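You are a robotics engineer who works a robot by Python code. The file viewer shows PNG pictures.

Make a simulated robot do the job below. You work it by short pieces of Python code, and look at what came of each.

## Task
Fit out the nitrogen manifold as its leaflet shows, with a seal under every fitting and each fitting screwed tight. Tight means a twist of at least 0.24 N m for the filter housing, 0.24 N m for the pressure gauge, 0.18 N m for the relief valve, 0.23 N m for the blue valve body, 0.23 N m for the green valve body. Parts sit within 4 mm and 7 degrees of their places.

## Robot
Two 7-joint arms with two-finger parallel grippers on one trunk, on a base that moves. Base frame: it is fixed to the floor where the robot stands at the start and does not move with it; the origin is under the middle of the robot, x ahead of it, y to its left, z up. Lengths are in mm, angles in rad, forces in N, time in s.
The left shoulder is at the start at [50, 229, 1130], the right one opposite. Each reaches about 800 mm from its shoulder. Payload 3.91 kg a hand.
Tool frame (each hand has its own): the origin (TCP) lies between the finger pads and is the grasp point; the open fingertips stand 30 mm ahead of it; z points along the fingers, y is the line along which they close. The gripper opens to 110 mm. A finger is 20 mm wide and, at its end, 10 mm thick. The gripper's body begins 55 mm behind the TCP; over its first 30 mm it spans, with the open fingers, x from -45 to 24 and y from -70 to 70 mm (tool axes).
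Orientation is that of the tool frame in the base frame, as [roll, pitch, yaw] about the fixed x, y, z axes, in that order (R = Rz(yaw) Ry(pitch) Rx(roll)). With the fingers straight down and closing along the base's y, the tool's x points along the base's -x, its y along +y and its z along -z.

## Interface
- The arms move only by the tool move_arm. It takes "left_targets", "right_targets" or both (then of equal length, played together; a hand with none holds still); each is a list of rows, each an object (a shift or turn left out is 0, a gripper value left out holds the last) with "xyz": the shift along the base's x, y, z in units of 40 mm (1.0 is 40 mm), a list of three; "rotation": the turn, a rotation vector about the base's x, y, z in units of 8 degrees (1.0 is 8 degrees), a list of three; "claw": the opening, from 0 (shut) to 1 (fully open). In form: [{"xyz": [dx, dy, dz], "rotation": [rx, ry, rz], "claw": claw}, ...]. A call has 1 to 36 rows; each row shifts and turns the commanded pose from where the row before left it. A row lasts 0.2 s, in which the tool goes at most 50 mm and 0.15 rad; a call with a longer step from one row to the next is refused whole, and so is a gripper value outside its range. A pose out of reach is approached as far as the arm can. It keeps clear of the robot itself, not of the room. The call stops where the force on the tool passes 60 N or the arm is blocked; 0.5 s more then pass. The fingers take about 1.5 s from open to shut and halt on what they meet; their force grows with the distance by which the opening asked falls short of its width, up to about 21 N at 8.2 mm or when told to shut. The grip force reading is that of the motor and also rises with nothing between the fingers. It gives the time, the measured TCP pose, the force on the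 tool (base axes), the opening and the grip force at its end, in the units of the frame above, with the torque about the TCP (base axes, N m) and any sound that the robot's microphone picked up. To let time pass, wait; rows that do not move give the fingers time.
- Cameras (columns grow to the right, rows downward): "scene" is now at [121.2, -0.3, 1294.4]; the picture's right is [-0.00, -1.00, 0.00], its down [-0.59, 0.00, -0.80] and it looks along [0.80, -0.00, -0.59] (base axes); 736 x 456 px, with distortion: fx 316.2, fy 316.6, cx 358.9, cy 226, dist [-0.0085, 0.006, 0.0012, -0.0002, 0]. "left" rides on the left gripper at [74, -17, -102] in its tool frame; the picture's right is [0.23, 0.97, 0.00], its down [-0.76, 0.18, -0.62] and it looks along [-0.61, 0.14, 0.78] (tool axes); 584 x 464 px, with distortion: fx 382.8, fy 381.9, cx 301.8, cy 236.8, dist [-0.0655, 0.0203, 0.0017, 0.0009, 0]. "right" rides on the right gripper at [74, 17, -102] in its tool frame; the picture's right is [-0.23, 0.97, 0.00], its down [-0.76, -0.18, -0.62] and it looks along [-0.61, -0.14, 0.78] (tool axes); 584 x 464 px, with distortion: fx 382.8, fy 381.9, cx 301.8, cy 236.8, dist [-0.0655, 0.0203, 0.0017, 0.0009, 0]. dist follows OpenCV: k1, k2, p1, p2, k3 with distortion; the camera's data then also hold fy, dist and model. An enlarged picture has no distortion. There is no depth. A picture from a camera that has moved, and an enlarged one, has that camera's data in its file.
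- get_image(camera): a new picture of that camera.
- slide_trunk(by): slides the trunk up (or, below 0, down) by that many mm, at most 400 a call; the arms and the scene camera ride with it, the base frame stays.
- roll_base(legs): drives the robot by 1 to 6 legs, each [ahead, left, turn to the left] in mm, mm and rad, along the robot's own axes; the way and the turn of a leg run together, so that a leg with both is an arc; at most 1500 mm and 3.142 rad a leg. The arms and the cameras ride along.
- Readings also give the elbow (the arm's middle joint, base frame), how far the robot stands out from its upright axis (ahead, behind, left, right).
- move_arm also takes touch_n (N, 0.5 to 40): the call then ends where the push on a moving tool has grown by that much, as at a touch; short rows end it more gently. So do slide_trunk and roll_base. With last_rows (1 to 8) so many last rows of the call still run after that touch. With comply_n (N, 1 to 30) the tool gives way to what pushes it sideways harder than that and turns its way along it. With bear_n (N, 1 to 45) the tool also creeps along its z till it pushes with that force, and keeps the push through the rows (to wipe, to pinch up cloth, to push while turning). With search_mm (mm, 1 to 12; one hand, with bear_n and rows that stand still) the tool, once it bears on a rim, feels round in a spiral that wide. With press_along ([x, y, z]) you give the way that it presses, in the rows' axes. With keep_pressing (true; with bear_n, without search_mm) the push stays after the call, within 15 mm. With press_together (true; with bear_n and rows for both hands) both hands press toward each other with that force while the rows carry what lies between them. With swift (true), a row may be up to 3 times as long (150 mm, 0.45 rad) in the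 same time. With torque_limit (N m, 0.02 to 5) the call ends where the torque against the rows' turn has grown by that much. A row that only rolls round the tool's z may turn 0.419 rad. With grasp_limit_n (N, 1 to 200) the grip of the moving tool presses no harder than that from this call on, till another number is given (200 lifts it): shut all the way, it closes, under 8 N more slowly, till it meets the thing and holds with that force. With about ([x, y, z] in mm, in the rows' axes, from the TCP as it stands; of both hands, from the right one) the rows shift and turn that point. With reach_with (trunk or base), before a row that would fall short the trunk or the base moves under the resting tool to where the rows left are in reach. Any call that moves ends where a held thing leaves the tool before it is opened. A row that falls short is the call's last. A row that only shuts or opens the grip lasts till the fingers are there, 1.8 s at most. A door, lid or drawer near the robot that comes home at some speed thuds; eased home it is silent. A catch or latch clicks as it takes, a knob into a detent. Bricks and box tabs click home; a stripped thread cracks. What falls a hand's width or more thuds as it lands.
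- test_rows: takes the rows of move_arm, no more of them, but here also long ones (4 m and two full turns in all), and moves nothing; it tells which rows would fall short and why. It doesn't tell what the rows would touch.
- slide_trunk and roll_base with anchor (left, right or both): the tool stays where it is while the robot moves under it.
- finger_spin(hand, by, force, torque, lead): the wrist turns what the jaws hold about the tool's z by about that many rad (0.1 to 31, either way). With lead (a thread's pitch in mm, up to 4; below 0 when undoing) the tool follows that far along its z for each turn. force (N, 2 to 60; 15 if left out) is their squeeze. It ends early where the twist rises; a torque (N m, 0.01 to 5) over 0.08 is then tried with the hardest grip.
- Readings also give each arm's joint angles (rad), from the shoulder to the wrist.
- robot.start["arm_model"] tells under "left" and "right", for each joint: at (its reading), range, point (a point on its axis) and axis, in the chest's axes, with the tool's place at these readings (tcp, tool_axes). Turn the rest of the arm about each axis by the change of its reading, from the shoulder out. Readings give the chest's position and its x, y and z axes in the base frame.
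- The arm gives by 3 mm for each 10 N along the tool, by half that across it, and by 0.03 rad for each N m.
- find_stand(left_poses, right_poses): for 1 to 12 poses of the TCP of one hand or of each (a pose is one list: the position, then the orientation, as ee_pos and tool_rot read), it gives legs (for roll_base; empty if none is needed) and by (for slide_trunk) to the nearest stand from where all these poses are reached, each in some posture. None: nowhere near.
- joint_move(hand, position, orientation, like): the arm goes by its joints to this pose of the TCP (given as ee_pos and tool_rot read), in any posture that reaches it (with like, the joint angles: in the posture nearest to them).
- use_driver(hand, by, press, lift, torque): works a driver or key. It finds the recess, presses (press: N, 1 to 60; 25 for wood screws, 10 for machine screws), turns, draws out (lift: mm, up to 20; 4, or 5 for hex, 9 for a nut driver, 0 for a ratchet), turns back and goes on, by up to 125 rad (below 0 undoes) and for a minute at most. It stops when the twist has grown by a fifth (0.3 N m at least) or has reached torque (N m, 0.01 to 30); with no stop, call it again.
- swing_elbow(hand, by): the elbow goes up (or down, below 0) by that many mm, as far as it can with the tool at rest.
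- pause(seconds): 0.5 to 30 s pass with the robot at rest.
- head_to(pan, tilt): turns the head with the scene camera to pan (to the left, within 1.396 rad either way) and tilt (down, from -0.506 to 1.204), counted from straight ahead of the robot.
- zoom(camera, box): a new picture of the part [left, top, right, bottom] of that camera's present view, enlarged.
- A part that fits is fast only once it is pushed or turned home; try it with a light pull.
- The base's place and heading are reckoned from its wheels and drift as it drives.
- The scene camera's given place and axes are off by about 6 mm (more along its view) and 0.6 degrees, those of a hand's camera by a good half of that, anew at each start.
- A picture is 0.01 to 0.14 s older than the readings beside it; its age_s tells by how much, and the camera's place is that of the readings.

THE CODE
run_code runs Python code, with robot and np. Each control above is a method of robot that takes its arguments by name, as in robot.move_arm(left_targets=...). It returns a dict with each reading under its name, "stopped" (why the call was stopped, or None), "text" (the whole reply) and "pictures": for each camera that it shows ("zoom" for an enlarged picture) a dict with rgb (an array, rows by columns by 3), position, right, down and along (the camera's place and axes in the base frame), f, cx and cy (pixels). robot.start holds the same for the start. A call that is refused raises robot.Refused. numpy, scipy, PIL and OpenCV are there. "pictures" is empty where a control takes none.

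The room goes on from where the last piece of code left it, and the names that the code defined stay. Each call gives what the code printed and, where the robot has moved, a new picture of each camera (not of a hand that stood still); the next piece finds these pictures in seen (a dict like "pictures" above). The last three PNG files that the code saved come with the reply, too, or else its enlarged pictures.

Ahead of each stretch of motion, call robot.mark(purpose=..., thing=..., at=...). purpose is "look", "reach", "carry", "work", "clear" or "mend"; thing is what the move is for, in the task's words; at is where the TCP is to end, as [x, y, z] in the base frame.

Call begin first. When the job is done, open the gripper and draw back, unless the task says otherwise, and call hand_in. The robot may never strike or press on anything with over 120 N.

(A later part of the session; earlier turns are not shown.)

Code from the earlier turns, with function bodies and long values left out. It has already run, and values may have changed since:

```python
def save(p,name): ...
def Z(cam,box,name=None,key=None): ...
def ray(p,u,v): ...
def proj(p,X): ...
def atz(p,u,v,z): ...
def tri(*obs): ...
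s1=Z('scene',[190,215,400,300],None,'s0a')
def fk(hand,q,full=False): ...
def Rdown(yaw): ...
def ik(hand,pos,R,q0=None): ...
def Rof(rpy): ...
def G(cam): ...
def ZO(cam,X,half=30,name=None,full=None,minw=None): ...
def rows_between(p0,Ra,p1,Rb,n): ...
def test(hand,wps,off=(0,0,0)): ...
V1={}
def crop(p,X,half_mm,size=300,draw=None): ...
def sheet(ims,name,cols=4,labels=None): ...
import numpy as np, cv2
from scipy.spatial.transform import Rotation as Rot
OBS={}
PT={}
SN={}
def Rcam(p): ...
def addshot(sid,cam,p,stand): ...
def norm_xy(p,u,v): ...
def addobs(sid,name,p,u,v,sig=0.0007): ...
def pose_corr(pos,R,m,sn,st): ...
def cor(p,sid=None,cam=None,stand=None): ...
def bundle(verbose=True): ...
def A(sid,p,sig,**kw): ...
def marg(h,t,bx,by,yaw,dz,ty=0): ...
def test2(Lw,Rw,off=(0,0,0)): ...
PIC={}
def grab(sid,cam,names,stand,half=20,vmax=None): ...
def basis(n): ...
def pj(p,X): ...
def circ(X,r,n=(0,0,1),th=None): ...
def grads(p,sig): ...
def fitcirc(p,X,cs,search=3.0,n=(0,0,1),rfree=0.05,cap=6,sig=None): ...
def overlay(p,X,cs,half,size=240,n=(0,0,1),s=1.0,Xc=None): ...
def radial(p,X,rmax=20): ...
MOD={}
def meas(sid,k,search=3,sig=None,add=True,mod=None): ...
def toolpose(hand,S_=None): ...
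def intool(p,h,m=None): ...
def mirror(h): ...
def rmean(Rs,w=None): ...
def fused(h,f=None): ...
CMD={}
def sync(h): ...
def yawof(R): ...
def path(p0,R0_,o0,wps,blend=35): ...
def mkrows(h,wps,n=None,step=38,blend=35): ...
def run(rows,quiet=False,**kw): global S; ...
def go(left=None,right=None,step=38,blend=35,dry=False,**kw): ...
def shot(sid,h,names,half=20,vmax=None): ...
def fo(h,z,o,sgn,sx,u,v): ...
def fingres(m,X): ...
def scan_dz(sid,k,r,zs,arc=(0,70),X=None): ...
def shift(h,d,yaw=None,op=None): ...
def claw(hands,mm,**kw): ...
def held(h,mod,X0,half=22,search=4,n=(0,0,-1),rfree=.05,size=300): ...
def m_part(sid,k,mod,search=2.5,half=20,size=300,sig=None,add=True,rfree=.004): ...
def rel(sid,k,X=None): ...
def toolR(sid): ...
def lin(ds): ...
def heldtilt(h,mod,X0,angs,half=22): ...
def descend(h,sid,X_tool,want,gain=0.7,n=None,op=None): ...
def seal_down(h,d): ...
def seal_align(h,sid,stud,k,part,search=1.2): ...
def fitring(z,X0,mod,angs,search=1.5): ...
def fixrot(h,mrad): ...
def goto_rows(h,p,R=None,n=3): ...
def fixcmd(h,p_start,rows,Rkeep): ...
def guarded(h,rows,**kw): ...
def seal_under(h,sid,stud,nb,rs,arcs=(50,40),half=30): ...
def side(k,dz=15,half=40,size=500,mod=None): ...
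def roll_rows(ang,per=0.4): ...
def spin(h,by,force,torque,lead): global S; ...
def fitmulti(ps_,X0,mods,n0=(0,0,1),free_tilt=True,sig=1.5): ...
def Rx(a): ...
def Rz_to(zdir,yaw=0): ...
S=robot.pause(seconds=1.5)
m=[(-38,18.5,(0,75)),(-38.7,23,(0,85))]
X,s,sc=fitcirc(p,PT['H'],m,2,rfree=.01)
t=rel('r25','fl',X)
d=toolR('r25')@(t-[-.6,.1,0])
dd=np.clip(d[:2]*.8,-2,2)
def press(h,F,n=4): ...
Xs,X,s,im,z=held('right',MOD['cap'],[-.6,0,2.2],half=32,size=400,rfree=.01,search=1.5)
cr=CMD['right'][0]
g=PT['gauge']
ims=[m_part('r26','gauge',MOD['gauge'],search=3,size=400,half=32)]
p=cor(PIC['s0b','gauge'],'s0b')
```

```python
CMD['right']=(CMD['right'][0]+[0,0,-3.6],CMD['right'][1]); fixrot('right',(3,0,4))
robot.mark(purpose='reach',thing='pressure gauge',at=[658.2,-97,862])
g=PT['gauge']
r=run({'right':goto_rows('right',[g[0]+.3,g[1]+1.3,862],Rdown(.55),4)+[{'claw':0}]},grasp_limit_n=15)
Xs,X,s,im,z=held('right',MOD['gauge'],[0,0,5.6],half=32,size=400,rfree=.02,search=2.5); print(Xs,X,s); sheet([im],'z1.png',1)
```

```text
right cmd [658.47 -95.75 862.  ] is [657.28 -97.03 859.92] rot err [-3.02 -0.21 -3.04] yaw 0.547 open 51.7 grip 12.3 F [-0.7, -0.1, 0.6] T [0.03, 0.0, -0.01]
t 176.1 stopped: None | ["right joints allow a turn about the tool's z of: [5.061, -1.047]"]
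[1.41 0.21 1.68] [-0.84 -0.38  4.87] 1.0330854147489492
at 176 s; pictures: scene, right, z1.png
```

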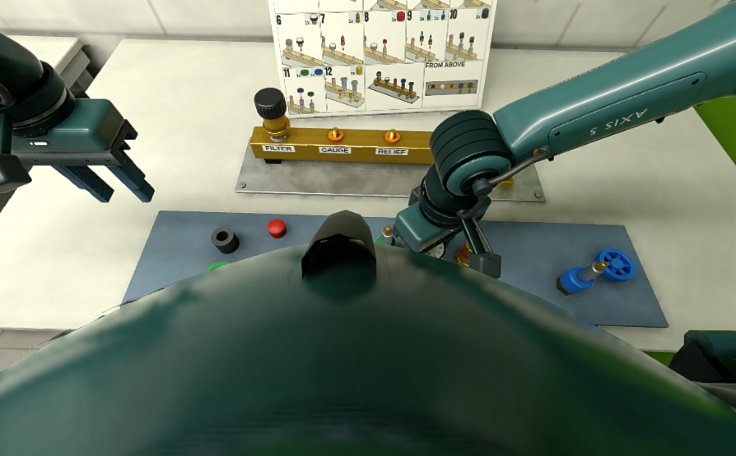

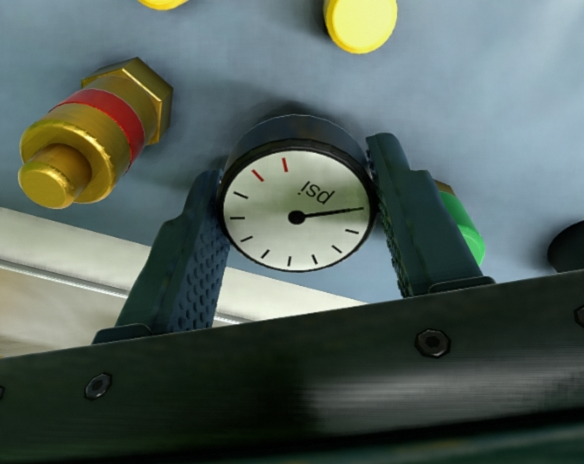

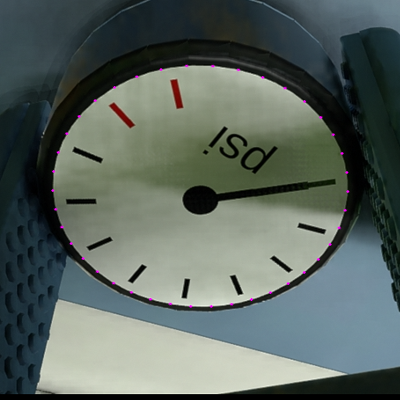

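```python
CMD['right']=(CMD['right'][0]+[-.8,-1.3,-1.4],CMD['right'][1])
def go2(h,wps,tail,**kw):
    """a flowing move that ends with a slow last stretch straight down"""
    n=mkrows(h,wps,None,kw.get('step',36),25); rows=mkrows(h,wps,n,kw.get('step',36),25)+lin([(0,0,-t) for t in tail])
    t=robot.test_rows(**{h+'_targets':rows})['text']; assert 'every row is in reach' in t,t
    return run({h:rows})
robot.mark(purpose='carry',thing='pressure gauge to the GAUGE stud',at=[869.5,43.9,935])
cr=CMD['right'][0]; s=PT['s2']
r=go2('right',[(cr[0],cr[1],965,.55),(790,-15,975,.55),(s[0],s[1],972,.55),(s[0],s[1],943,.55)],[3,2,1.5,1])
print(shot('r27','right',['s2','s3','s1'],half=24))
ims=[m_part('r27',k,MOD[k],search=2.5,size=400,half=16) for k in ('s3',) if ('r27',k) in PIC]; bundle(False)
print(rel('r27','s2',PT['s2']),SN['r27'][:3])
p=cor(PIC['r27','s2'],'r27'); ims.append(overlay(p,PT['s2'],[(-12.2,13),(-17.2,13)],26,400,Xc=PT['s2']-[0,0,12])); ims.append(side('s2',10,35,400)); sheet(ims,'z1.png',3)
```

```text
right cmd [869.5   44.08 935.5 ] is [869.47  45.6  934.77] rot err [-3.7  -0.5  -1.21] yaw 0.549 open 51.5 grip 12.3 F [-0.6, 0.8, -2.4] T [0.04, 0.02, -0.03]
t 179.7 stopped: None | ["right joints allow a turn about the tool's z of: [5.934, -0.349]"]
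['s2', 's3', 's1']
[ 0.47 -0.97 54.45] [-0.08 -0.2   0.07]
at 180 s; pictures: scene, right, z1.png
```

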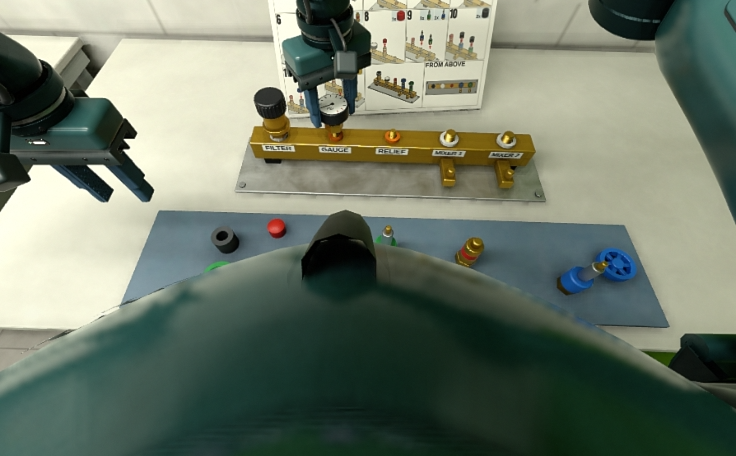

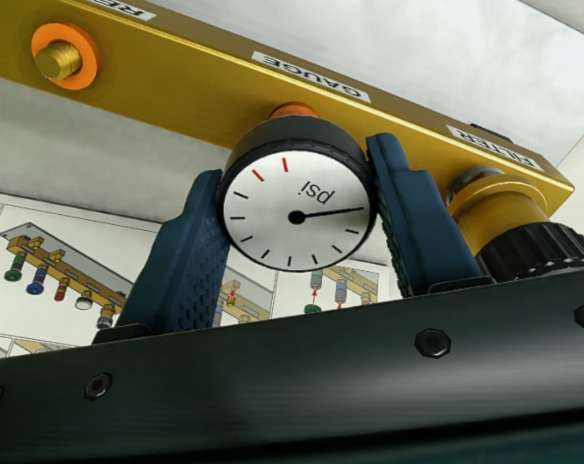

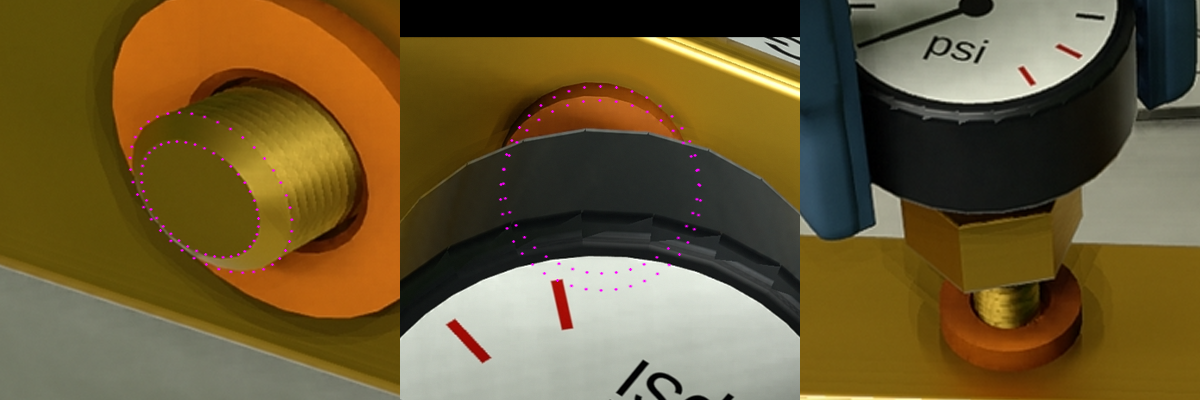

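```python
robot.mark(purpose='carry',thing='pressure gauge onto the GAUGE stud',at=[869.6,43.5,924])
r=guarded('right',lin([(.15,-.9,-1)]+[(0,0,-2.5)]*5),touch_n=6)
sheet([side('s2',10,35,400)],'z1.png',1)
```

```text
right cmd [869.65  43.18 922.  ] is [868.93  44.36 922.55] rot err [-2.22 -0.67 -1.56] yaw 0.548 open 51.5 grip 12.3 F [0.9, 0.0, 1.9] T [0.06, 0.06, 0.0]
t 181.2 stopped: None | ["right joints allow a turn about the tool's z of: [5.934, -0.349]"]
at 181 s; pictures: scene, right, z1.png
```

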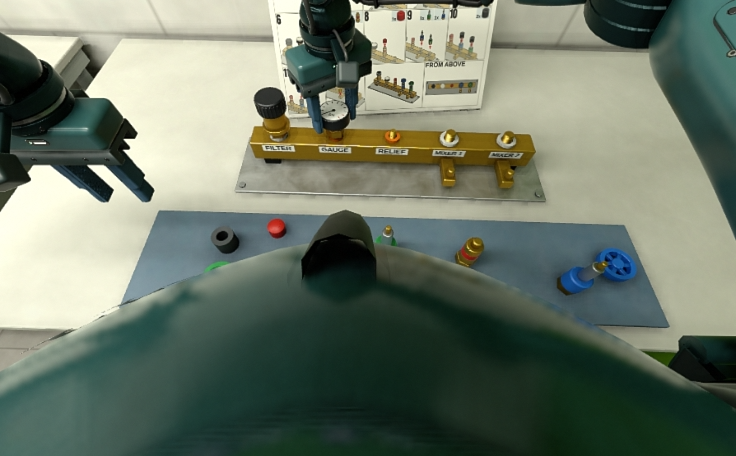

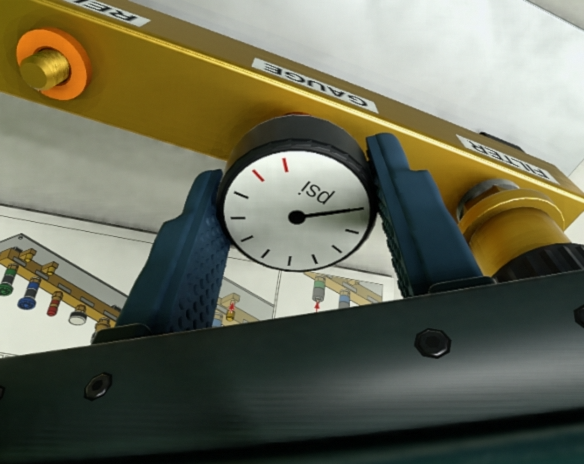

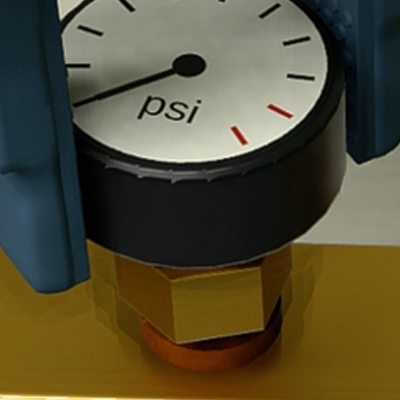

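```python
NS=[100]
def height(k,mod,z0,refs=('s5',),half=30,search=2.5,rfree=.01):
    """height of a feature on stud k's axis, from the scene camera, referred to points of known place in the same picture"""
    fs=cor(G('scene')[0],cam='scene'); off=[]
    for rf in refs:
        p=cor(ZO('scene',PT[rf],15,full=fs)); X,s,sc=fitcirc(p,PT[rf],MOD[rf],2.5,rfree=.005); d=(PT[rf]-p['position'])@p['along']; off.append((X-PT[rf])/d)
    off=np.mean(off,0); X0=np.array([*PT[k][:2],z0]); p=cor(ZO('scene',X0,half,full=fs)); d=(X0-p['position'])@p['along']
    X,s,sc=fitcirc(p,X0+off*d,mod,search,rfree=rfree); im=overlay(p,X,mod,half*1.3,400,s=s); X=X-off*d
    o=p['position']; v=(X-o)/np.linalg.norm(X-o); t=((X0-o)[:2]@v[:2])/(v[:2]@v[:2]); Y=o+v*t
    return Y[2],Y[:2]-X0[:2],s,im
MOD['gauge']=[(0,22.9)]
print(height('s2',MOD['gauge'],919,('s3','s4'))[:3])
robot.mark(purpose='work',thing='pressure gauge',at=[869.5,44,921])
def stroke(h,ang,F=4,tl=0.12):
    p0,Ra=CMD[h]; r=run({h:roll_rows(ang,.41)},bear_n=F,torque_limit=tl)
    if not r['stopped']: CMD[h]=(np.r_[p0[:2],CMD[h][0][2]-.3*F],Rot.from_euler('z',-ang).as_matrix()@Ra)
    return r
r=stroke('right',5.6)
z,dxy,s,im=height('s2',MOD['gauge'],918,('s3','s4')); print(z,dxy,s); sheet([im,side('s2',5,30,400)],'z1.png',2)
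```

```text
(np.float64(919.5429706006032), array([-0.  ,  0.01]), np.float64(1.0070459892076886))
right cmd [869.65  43.18 922.  ] is [869.55  44.21 921.79] rot err [ 0.48 -1.04 -3.41] yaw 1.23 open 51.5 grip 12.6 F [-0.1, 0.7, 0.5] T [0.0, -0.02, 0.06]
t 184.9 stopped: None | ["right joints allow a turn about the tool's z of: [0.175, -5.934]"]
918.311553905738 [ 0.01 -0.14] 1.003137570988389
at 185 s; pictures: scene, right, z1.png
```

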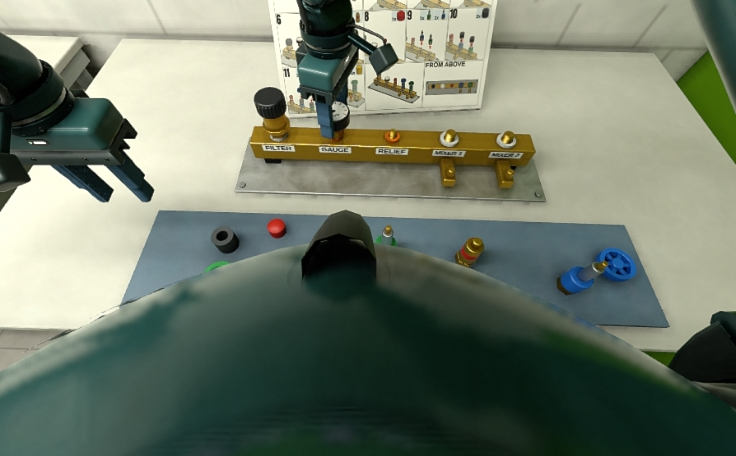

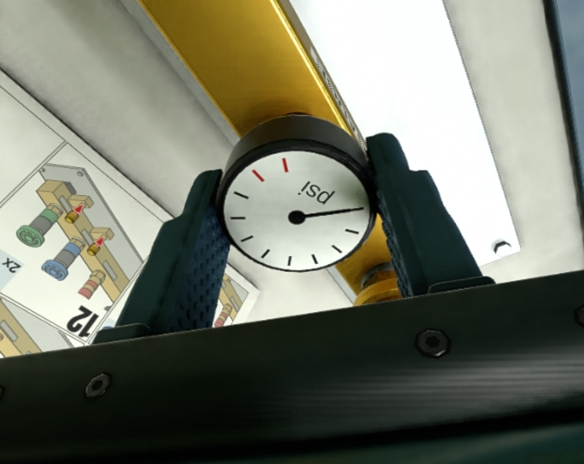

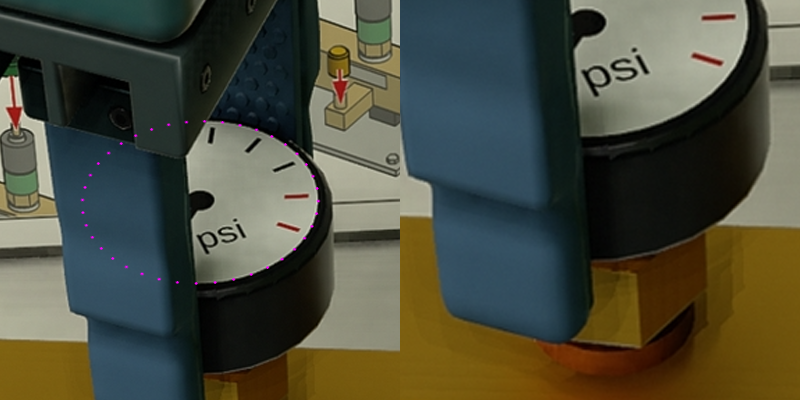

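```python
def regrip(h,ang,op,F=15,dz=0,dxy=(0,0)):
    rows=[{'claw':op/110}]+([{'xyz':[dxy[0]/40,dxy[1]/40,dz/40]}] if (dz or any(dxy)) else [])+roll_rows(-ang,.41)+[{'claw':0}]
    return run({h:rows},grasp_limit_n=F)
robot.mark(purpose='work',thing='pressure gauge',at=[869.5,44,920.5])
r=regrip('right',5.6,62)
z,dxy,s,im0=height('s2',MOD['gauge'],918,('s3','s4')); print(z,dxy,s)
r=stroke('right',5.6)
z,dxy,s,im=height('s2',MOD['gauge'],917,('s3','s4')); print(z,dxy,s); sheet([im0,im,side('s2',5,30,400)],'z1.png',3)
```

```text
right cmd [869.65  43.18 920.59] is [869.9   44.11 921.26] rot err [-2.28 -2.35 -0.33] yaw 0.55 open 50.7 grip 13.8 F [3.5, -0.3, 0.9] T [0.01, -0.02, 0.04]
t 189.5 stopped: None | ["right joints allow a turn about the tool's z of: [5.934, -0.349]"]
918.3108579971474 [ 0.   -0.05] 1.0067064352672617
right cmd [869.65  43.18 920.59] is [870.35  45.09 920.55] rot err [ 1.69 -2.35  4.82] yaw 1.238 open 50.6 grip 13.9 F [1.1, -1.2, 4.2] T [-0.08, 0.04, 0.04]
t 193.2 stopped: None | ["right joints allow a turn about the tool's z of: [0.175, -5.934]"]
917.031976201248 [ 0.01 -0.13] 1.003476388046619
at 193 s; pictures: scene, z1.png
```

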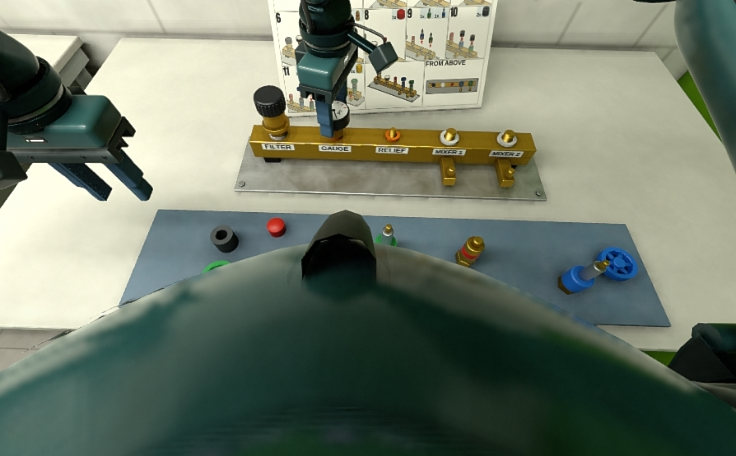

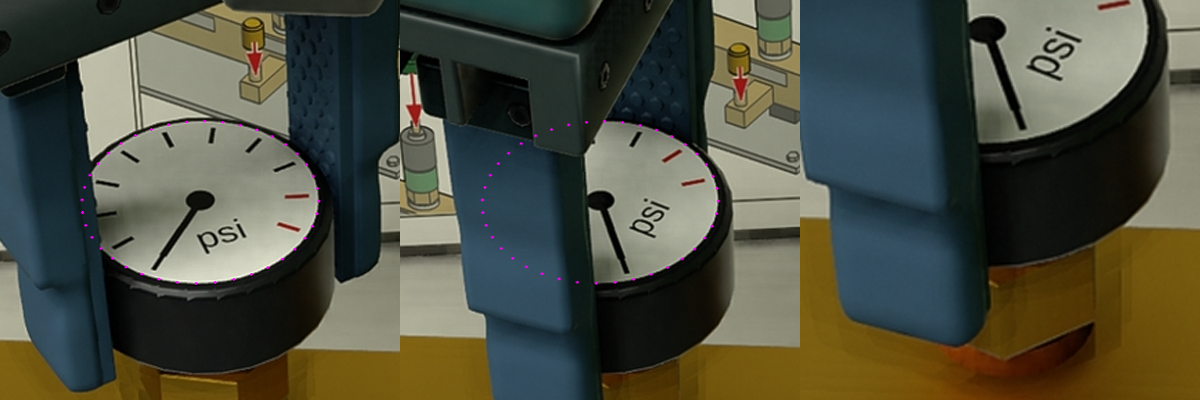

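```python
robot.mark(purpose='work',thing='pressure gauge',at=[869.5,44,919.7])
r=spin('right',9,18,0.32,1.5)
z,dxy,s,im=height('s2',MOD['gauge'],916,('s3','s4')); print(z,dxy,s); sheet([im,side('s2',5,30,400)],'z1.png',2)
```

```text
['t: 234.2', 'fingers rolled: 7.679', 'strokes: 5', 'stopped: the twist at the wrist rose to the torque asked for']
right [868.87  43.83 920.27] yaw -2.7984022263857904 tilt [    1.11    -2.05 -1000.  ] open 64.6 F [-0.3, -0.1, 0.5] T [-0.02, 0.01, -0.01] q [1.656, 0.035, -1.782, 1.155, -1.408, 1.417, 0.75]
915.3579534133839 [ 0.   -0.04] 1.0041779006575313
at 234 s; pictures: scene, right, z1.png
```

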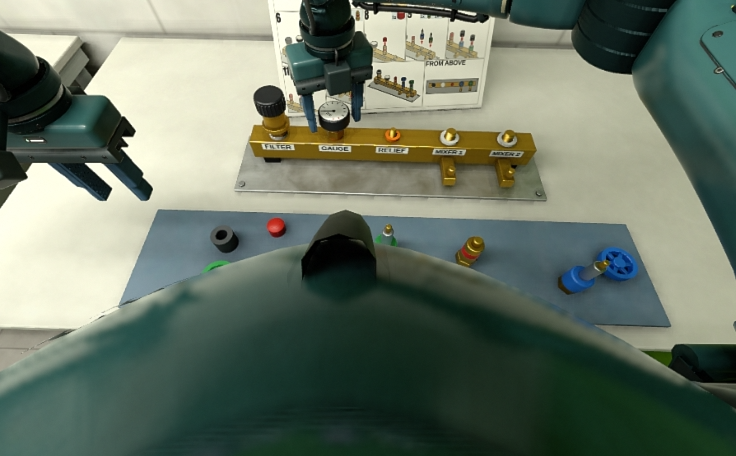

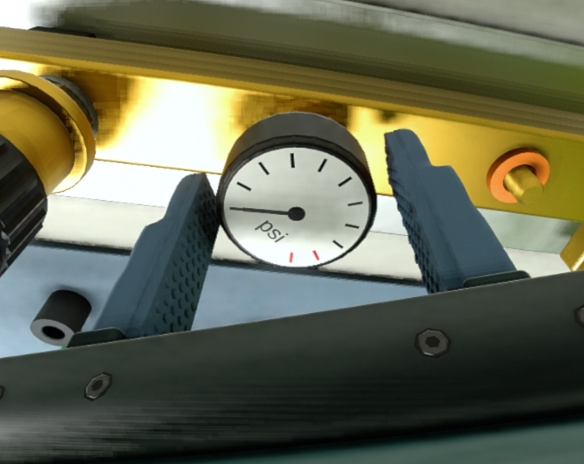

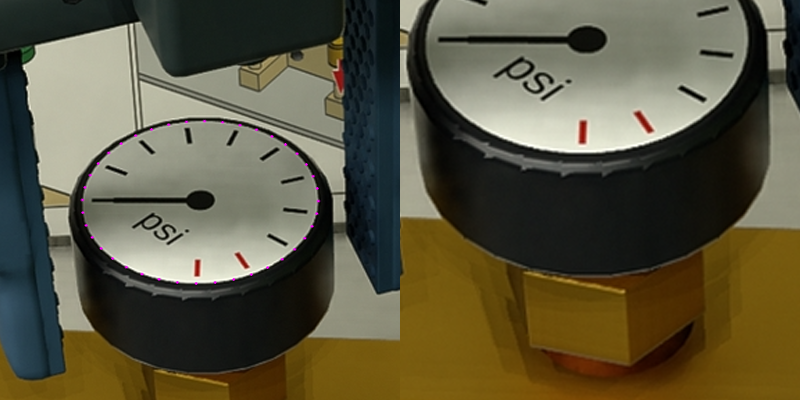

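```python
MOD['rel']=[(0,4.9),(-1.5,6.5,'far')]
ims=[]
for sid in ('r18','r26','r12','s1','s2','s0b'):
    p=cor(PIC[sid,'rel'],sid); ims.append(overlay(p,PT['rel'],[(0,4.9),(-12,12.5),(-48,12.5),(-64,16)] if sid[0]=='s' else [(0,4.9),(-12,12.5)],42 if sid[0]=='s' else 22,400,Xc=PT['rel']-[0,0,28 if sid[0]=='s' else 4]))
sheet(ims,'z1.png',3); print(PT['rel'],PT['gv'],PT['bv'])
ims=[]
for sid,k in (('s0b','gv'),('s1','gv'),('l1','gv'),('s0b','bv'),('s2','bv'),('r3','bv')):
    p=cor(PIC[sid,k],sid); ims.append(overlay(p,PT[k],[(0,3),(-14,8),(-46,16),(-72,16)],52 if sid[0]=='s' else 25,400,Xc=PT[k]-[0,0,42 if sid[0]=='s' else 6]))
sheet(ims,'z2.png',3)
```

```text
[ 657.15 -163.61  872.73] [665.85 -36.57 896.14] [ 612.67 -313.05  896.14]
at 234 s; pictures: z1.png, z2.png
```

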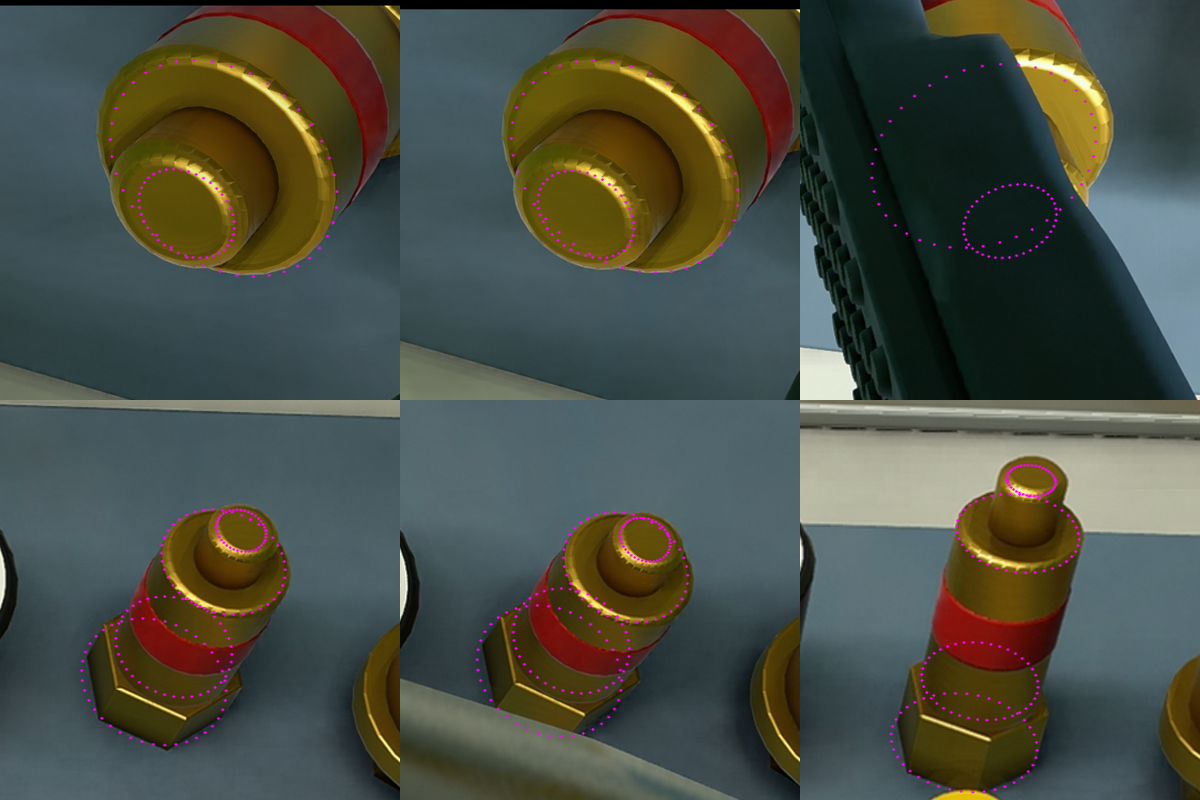

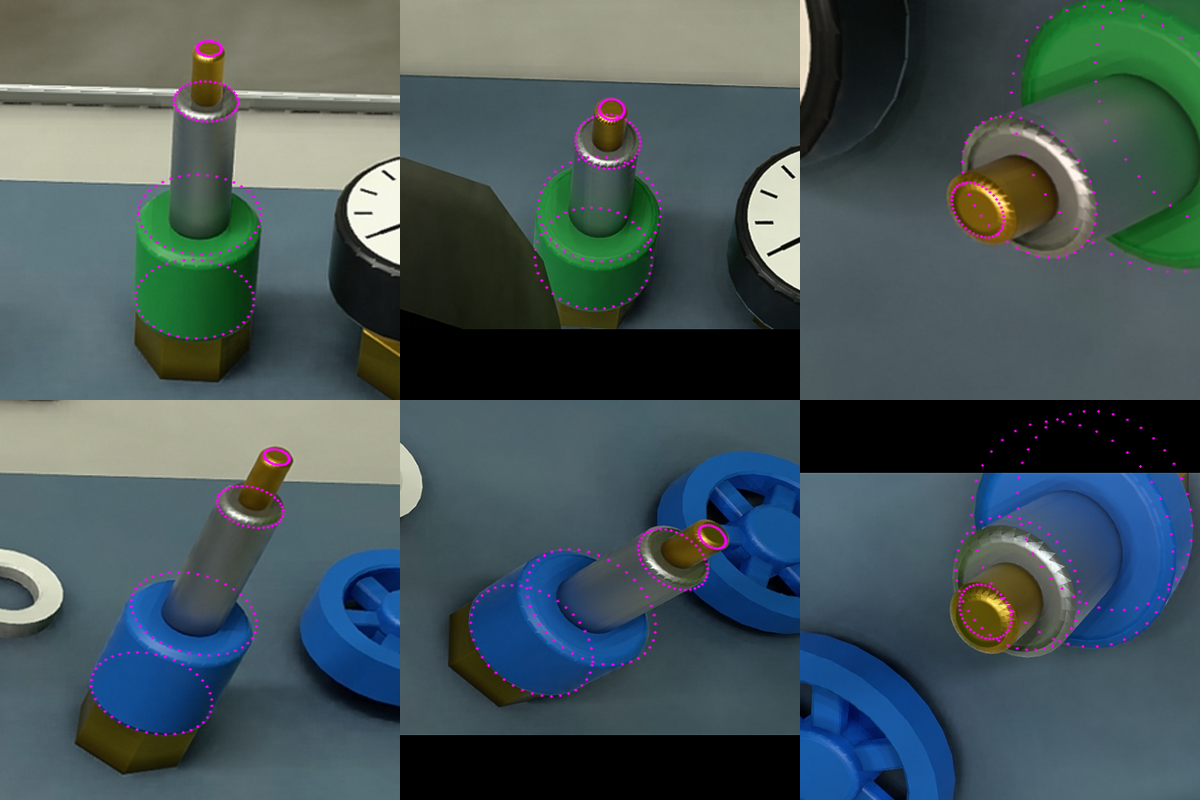

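```python
rp=tri((cor(PIC['l3','full'],'l3'),283,286),(cor(PIC['s2','full'],'s2'),276,225.5),(cor(V1['left','full'],'l1'),268,96),(cor(s1,'s0'),377,158)); print(rp)
PT['red']=rp[0]
robot.mark(purpose='reach',thing='relief valve',at=[657,-163.6,908])
cr=CMD['right'][0]; y0=yawof(CMD['right'][1]); g=PT['rel']; c=PT['red']
r=go(right=[(cr[0],cr[1],965,y0,64),(790,-70,968,-1.3,50),(g[0]+10,g[1],955,.4,42),(g[0],g[1],935,.5,42),(g[0],g[1],908,.5,42)],left=[(c[0],c[1]+10,935,0,40),(c[0],c[1],872,0,40)],blend=25,step=40)
print(shot('r28','right',['rel','y1','y2','gv'],half=18),shot('l28','left',['red','sl1','sl2','gw'],half=20))
MOD['rel']=[(-1.2,7,'far'),(-13,12.7,(90,35)),(-13,12.7,(-90,35))]
ims=[m_part('r28','rel',MOD['rel'],search=2.5,size=400,half=22,rfree=.02,add=False),overlay(cor(PIC['l28','red'],'l28'),PT['red'],[(0,7),(-4,13),(-20,13)],22,400)]
ims+=[overlay(cor(PIC[s_,'red'],s_),PT['red'],[(0,7),(-4,13),(-20,13)],22,400,Xc=PT['red']-[0,0,8]) for s_ in ('s0b','s2')]
sheet(ims,'z1.png',2)
```

```text
(array([707.21, 136.46, 825.5 ]), [2.53, 0.51, 0.3, 2.28])
left cmd [707.21 136.46 872.  ] is [707.8  135.67 872.98] rot err [-1.25  8.51  2.34] yaw 0.002 open 40.6 grip 0.1 F [1.3, 0.0, -0.5] T [0.01, 0.0, 0.0]
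right cmd [ 657.15 -163.61  908.  ] is [ 655.75 -165.53  906.12] rot err [ 0.75  2.38 -3.53] yaw 0.496 open 42.8 grip 0.1 F [-0.7, -0.1, 0.3] T [0.0, -0.01, -0.03]
t 240.4 stopped: None | ["left joints allow a turn about the tool's z of: [1.222, -4.887]", "right joints allow a turn about the tool's z of: [5.236, -0.698]"]
['rel', 'y1', 'y2'] ['red', 'sl1']
at 240 s; pictures: scene, right, left, z1.png
```

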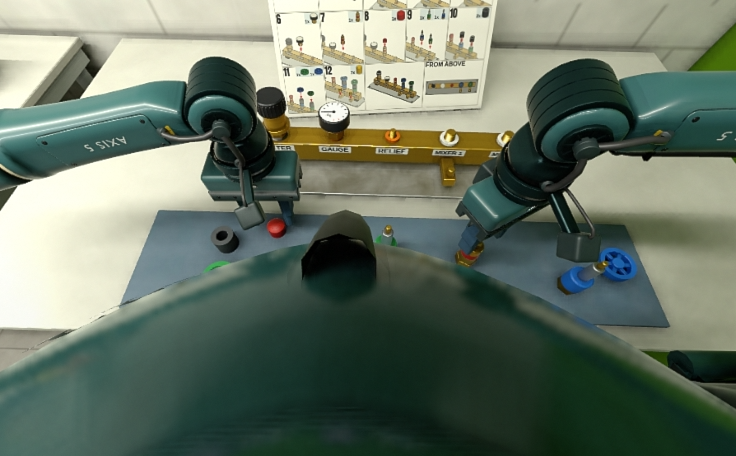

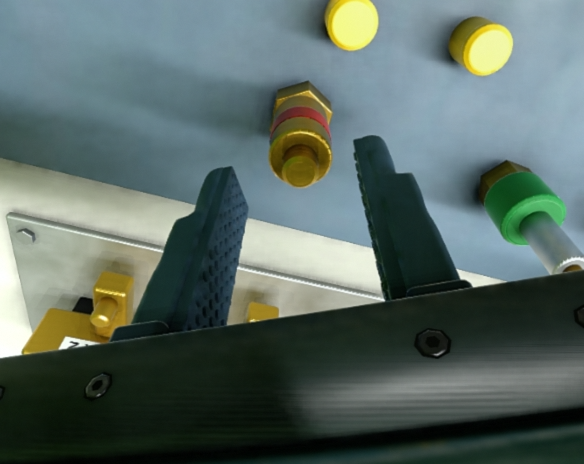

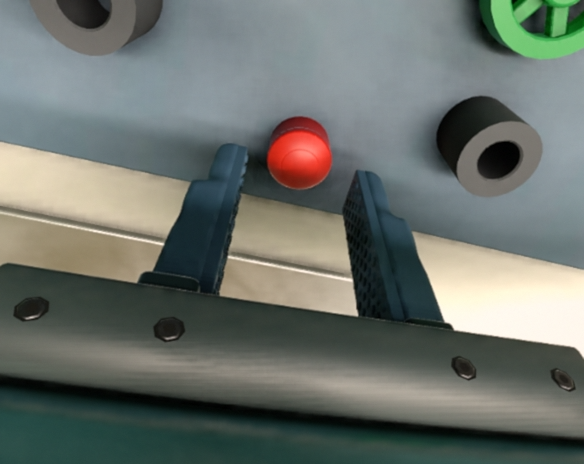

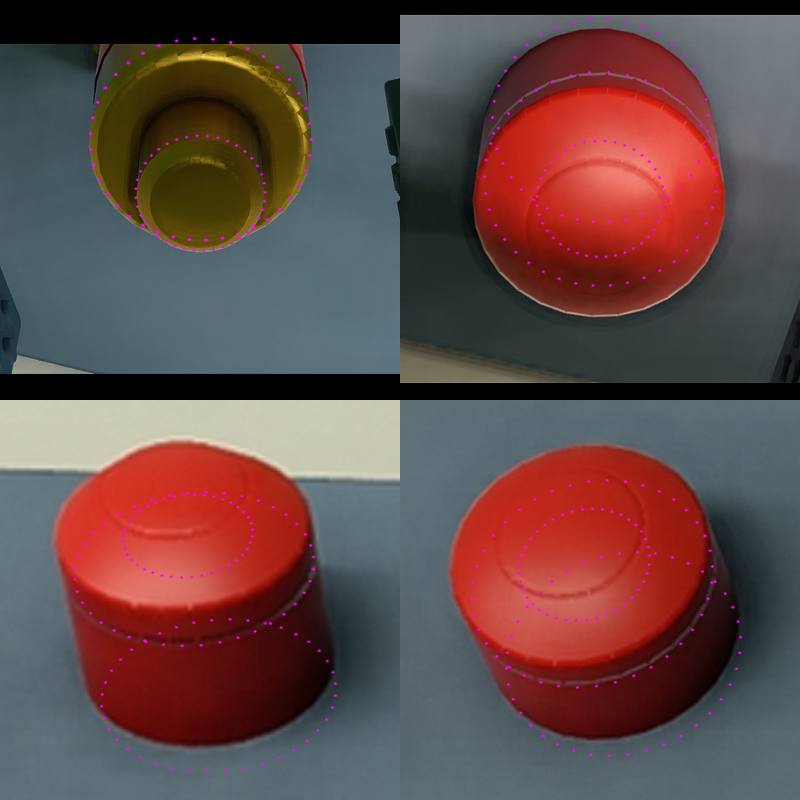

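```python
MOD['red']=[(0,13.4)]; PT['red']=np.array([707.5,136.5,825.5])
ims=[m_part(s_,'red',MOD['red'],search=3,size=300,half=20,rfree=.02) for s_ in ('l28','s0b','s2','l3')]
ims+=[m_part(s_,'rel',MOD['rel'],search=2,size=300,half=20,rfree=.02) for s_ in ('r28','r26','s1','s0b')]
bundle(False); sheet(ims,'z1.png',4); print(PT['red'],PT['rel'],rel('r28','rel'),rel('l28','red'),SN['r28'][:3])
fixrot('left',(-1,6,1.5)); CMD['right']=(CMD['right'][0]+[-.7,-1,-1],CMD['right'][1])
robot.mark(purpose='reach',thing='relief valve',at=[657,-163.6,858])
g=PT['rel']
r=run({'right':goto_rows('right',[g[0]+.3,g[1]+.4,858.5],Rdown(.5),5)+[{'claw':0}]},grasp_limit_n=15)
Xs,X,s,im,z=held('right',MOD['rel'],[0,0,fused('right')[0][2]-g[2]],half=24,size=400,rfree=.02,search=2); print(Xs,X,s); sheet([im],'z2.png',1)
```

```text
[708.54 137.07 825.59] [ 655.54 -163.59  874.86] [ 0.    0.97 31.58] [-0.78  0.91 47.61] [0.27 0.92 0.28]
right cmd [ 655.84 -163.19  858.5 ] is [ 656.65 -162.58  857.99] rot err [ 1.18  0.69 -4.27] yaw 0.496 open 25.7 grip 13.9 F [-0.3, -0.4, 0.9] T [0.0, -0.03, -0.01]
t 242.6 stopped: None | ["right joints allow a turn about the tool's z of: [5.236, -0.873]"]
[  2.45   0.19 -17.81] [  1.    -0.2  -16.13] 1.021849833589577
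at 243 s; pictures: scene, right, z1.png, z2.png
```

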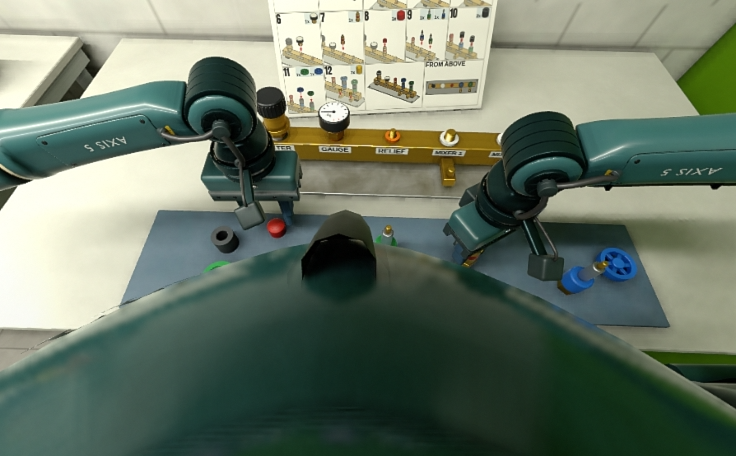

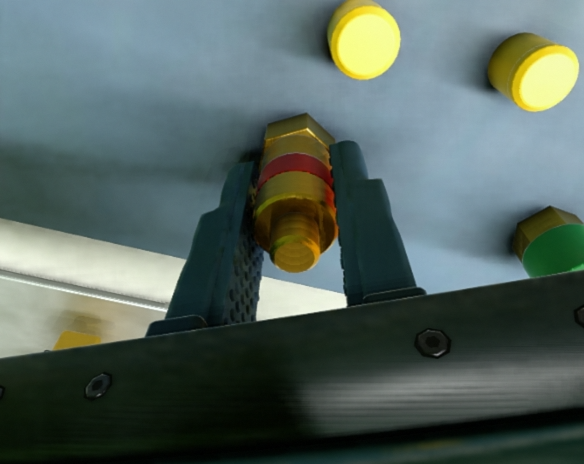

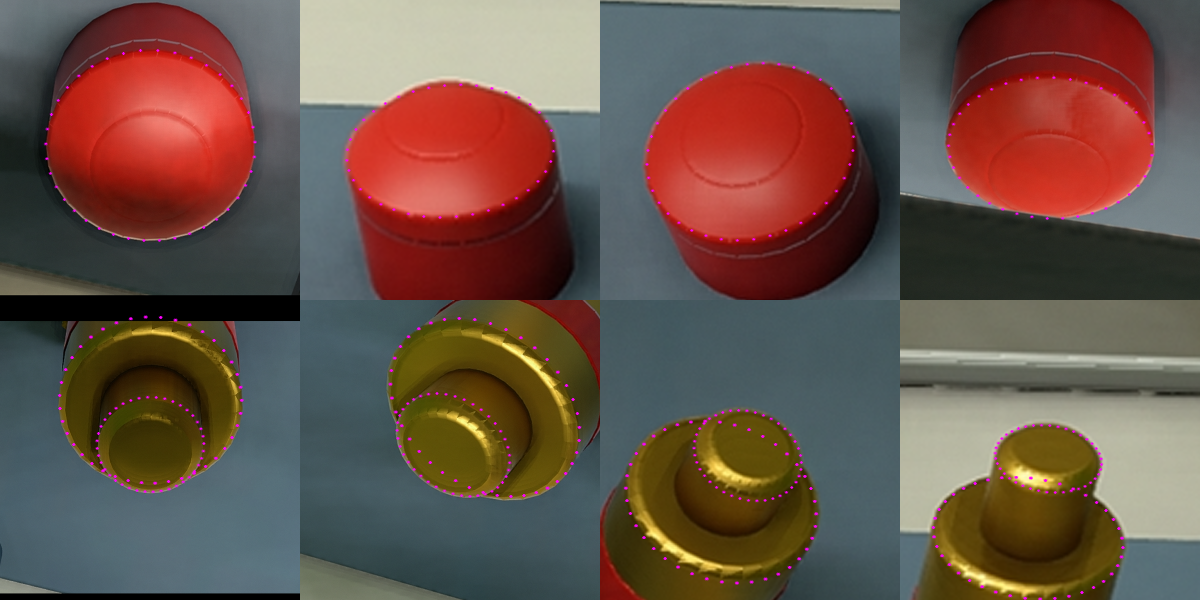

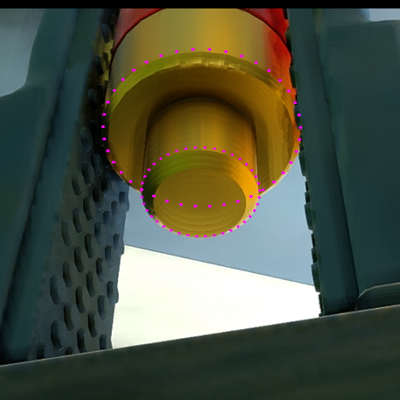

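```python
for s_ in ('r28','r26','s1','s0b'): OBS.pop((s_,'rel'))
bundle(False); print(PT['rel'])
# hexagon's foot in the scene close-up gives the axis on the mat
p=cor(PIC['s0b','rel'],'s0b'); q=crop(p,np.array([657,-163.6,835.]),34,600)
f,_=G('right'); ft=intool(f,'right'); z=intool(ZO('right',np.array([0,0,25.]),26,full=ft),'right'); q2=crop(z,np.array([0,0,28.]),25,600)
sheet([q,q2],'z1.png',2)
for s_ in ('s0b','s1','s2'):
    print(s_,scan_dz(s_,'rel',13,np.arange(-45,-15,.05),arc=(0,70),X=np.array([657.1,-163.6,872.5])))
```

```text
[ 656.27 -163.68  873.6 ]
s0b [(-35.05, 1.39), (-23.45, 1.31)]
s1 [(-35.8, 1.17), (-24.25, 1.14)]
s2 [(-35.8, 1.08), (-24.25, 1.05)]
at 243 s; pictures: z1.png
```

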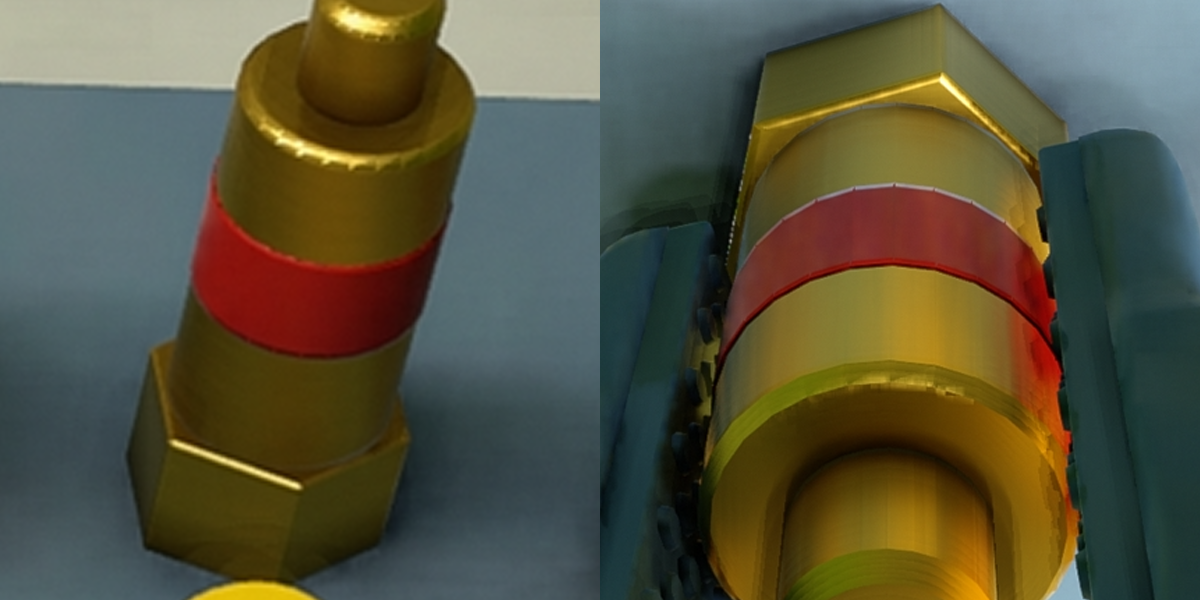

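```python
zb=fused('right')[0][2]-808.2
A_,B_,C_=[atz(q2,u,v,zb) for u,v in ((340,4),(166,53),(467,122))]; cen=B_+C_-A_; print(zb,cen,np.linalg.norm(A_-B_),np.linalg.norm(A_-C_))
for zz in (848.0,848.7,849.4):
    zt=fused('right')[0][2]-zz; m=[(0,13.2,(0,65)),(-11.55,13.2,(0,65))]; X,s,sc=fitcirc(z,[0,0,zt],m,2,n=(0,0,-1),rfree=.03); print(zz,atz(z,*pj(z,X),zt),s,sc)
print([atz(q,u,v,808.2) for u,v in ((144,549),(292,586),(381,541))])
```

```text
49.78686716564994 [ 1.52  0.02 49.79] 16.03282772873367 15.987175915367205
848.0 [-0.34 -0.56  9.99] 1.0312061419495189 1.7392761013799116
848.7 [ 0.13 -0.43  9.29] 1.026791756622338 1.7420973910859945
849.4 [ 0.4  -0.5   8.59] 1.036508337518986 1.7690794633014357
[array([ 647.67, -150.13,  808.2 ]), array([ 641.54, -166.67,  808.2 ]), array([ 649.26, -178.03,  808.2 ])]
at 243 s; pictures: none, as the robot has not moved
```

```python
robot.mark(purpose='carry',thing='relief valve to the RELIEF stud',at=[867,-55.3,934])
HO=np.array([1.3,0,0]); cr=CMD['right'][0]; s=PT['s3']-Rdown(.5)@HO-[0.3,.7,0]
r=go2('right',[(cr[0]+2,cr[1],930,.5),(800,-90,965,.5),(s[0],s[1],968,.5),(s[0],s[1],942,.5)],[3,2,1.5,1])
a,b,ims=seal_under('right','r29','s3',['s4'],13,arcs=(70,60),half=24)
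f,_=G('right'); ft=intool(f,'right'); z=intool(ZO('right',np.array([0,0,40.]),26,full=ft),'right'); q3=crop(z,np.array([0,0,45.]),25,400)
for X in (A_,B_,C_): u,v=pj(q3,X); cv2.circle(q3['rgb'],(int(u),int(v)),2,(255,0,255),-1)
sheet(ims+[q3,side('s3',10,30,400)],'z1.png',2)
```

```text
right cmd [867.   -55.85 934.5 ] is [867.17 -53.18 934.64] rot err [ 1.14  2.06 -4.1 ] yaw 0.496 open 25.7 grip 14.2 F [-0.3, -0.7, -1.7] T [0.01, -0.02, 0.01]
t 245.8 stopped: None | ["right joints allow a turn about the tool's z of: [5.585, -0.349]"]
seal in tool [ 2.38 -1.41 54.75] stud in tool [ 2.29 -1.19 54.75] SN [ 0.41 -0.42  0.41]
at 246 s; pictures: scene, right, z1.png
```

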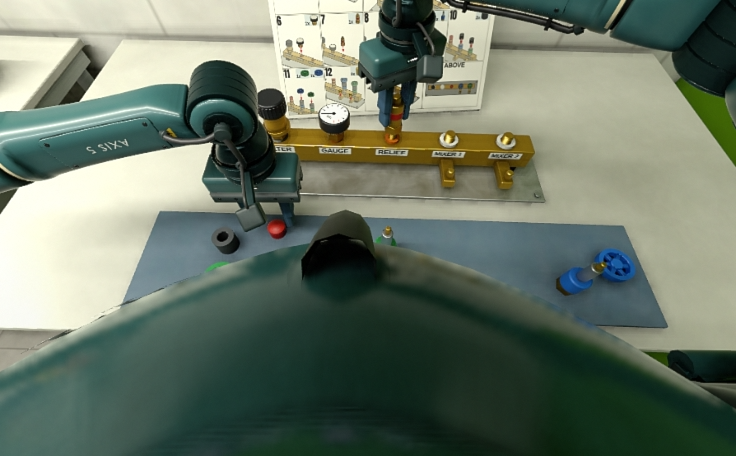

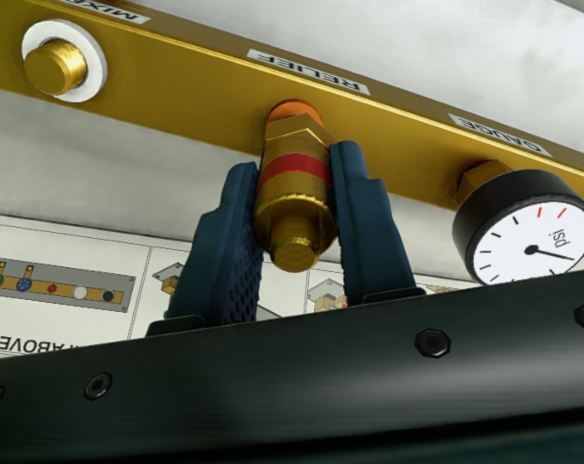

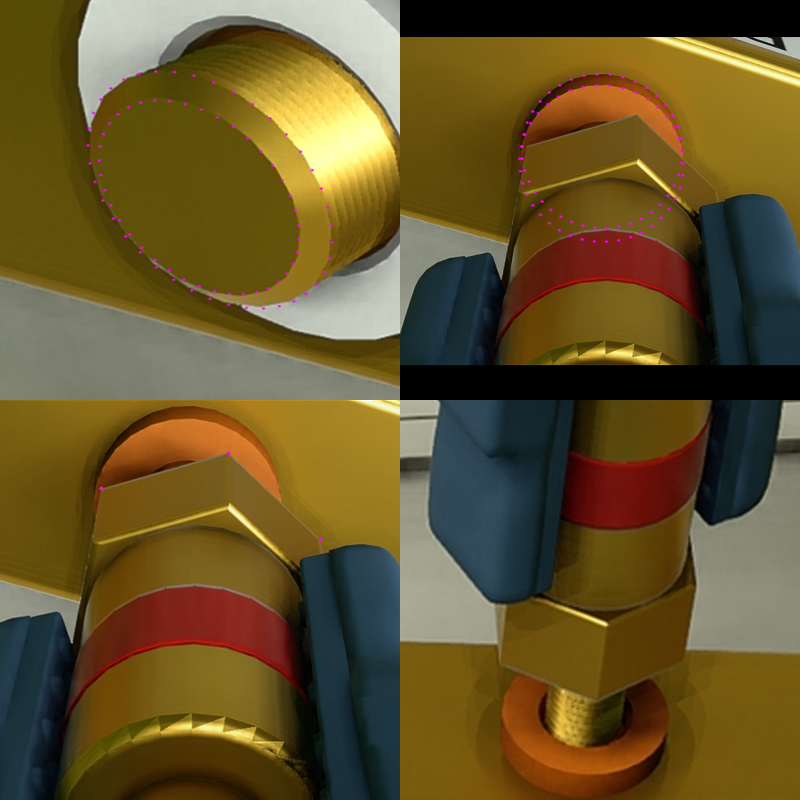

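```python
robot.mark(purpose='carry',thing='relief valve onto the RELIEF stud',at=[867,-55.3,921])
r=guarded('right',lin([(-.1,-1.2,-1),(0,0,-1.5)]+[(0,0,-2.4)]*5),touch_n=6)
MOD['band']=[(0,13.5,(0,65)),(-11.55,13.5,(0,65))]
print(height('s3',MOD['band'],868.2+40.8+3,('s4','s5'),half=20)[:3])
sheet([side('s3',10,30,400)],'z1.png',1)
```

```text
right cmd [866.9  -57.05 920.  ] is [867.73 -55.29 922.08] rot err [ 1.49  0.94 -3.54] yaw 0.496 open 25.7 grip 12.1 F [0.9, 3.6, 0.0] T [-0.04, 0.01, -0.01]
t 247.8 stopped: None | ["right joints allow a turn about the tool's z of: [5.585, -0.349]"]
(np.float64(914.1391246742567), array([0.03, 0.19]), np.float64(1.005847750156045))
at 248 s; pictures: scene, right, z1.png
```

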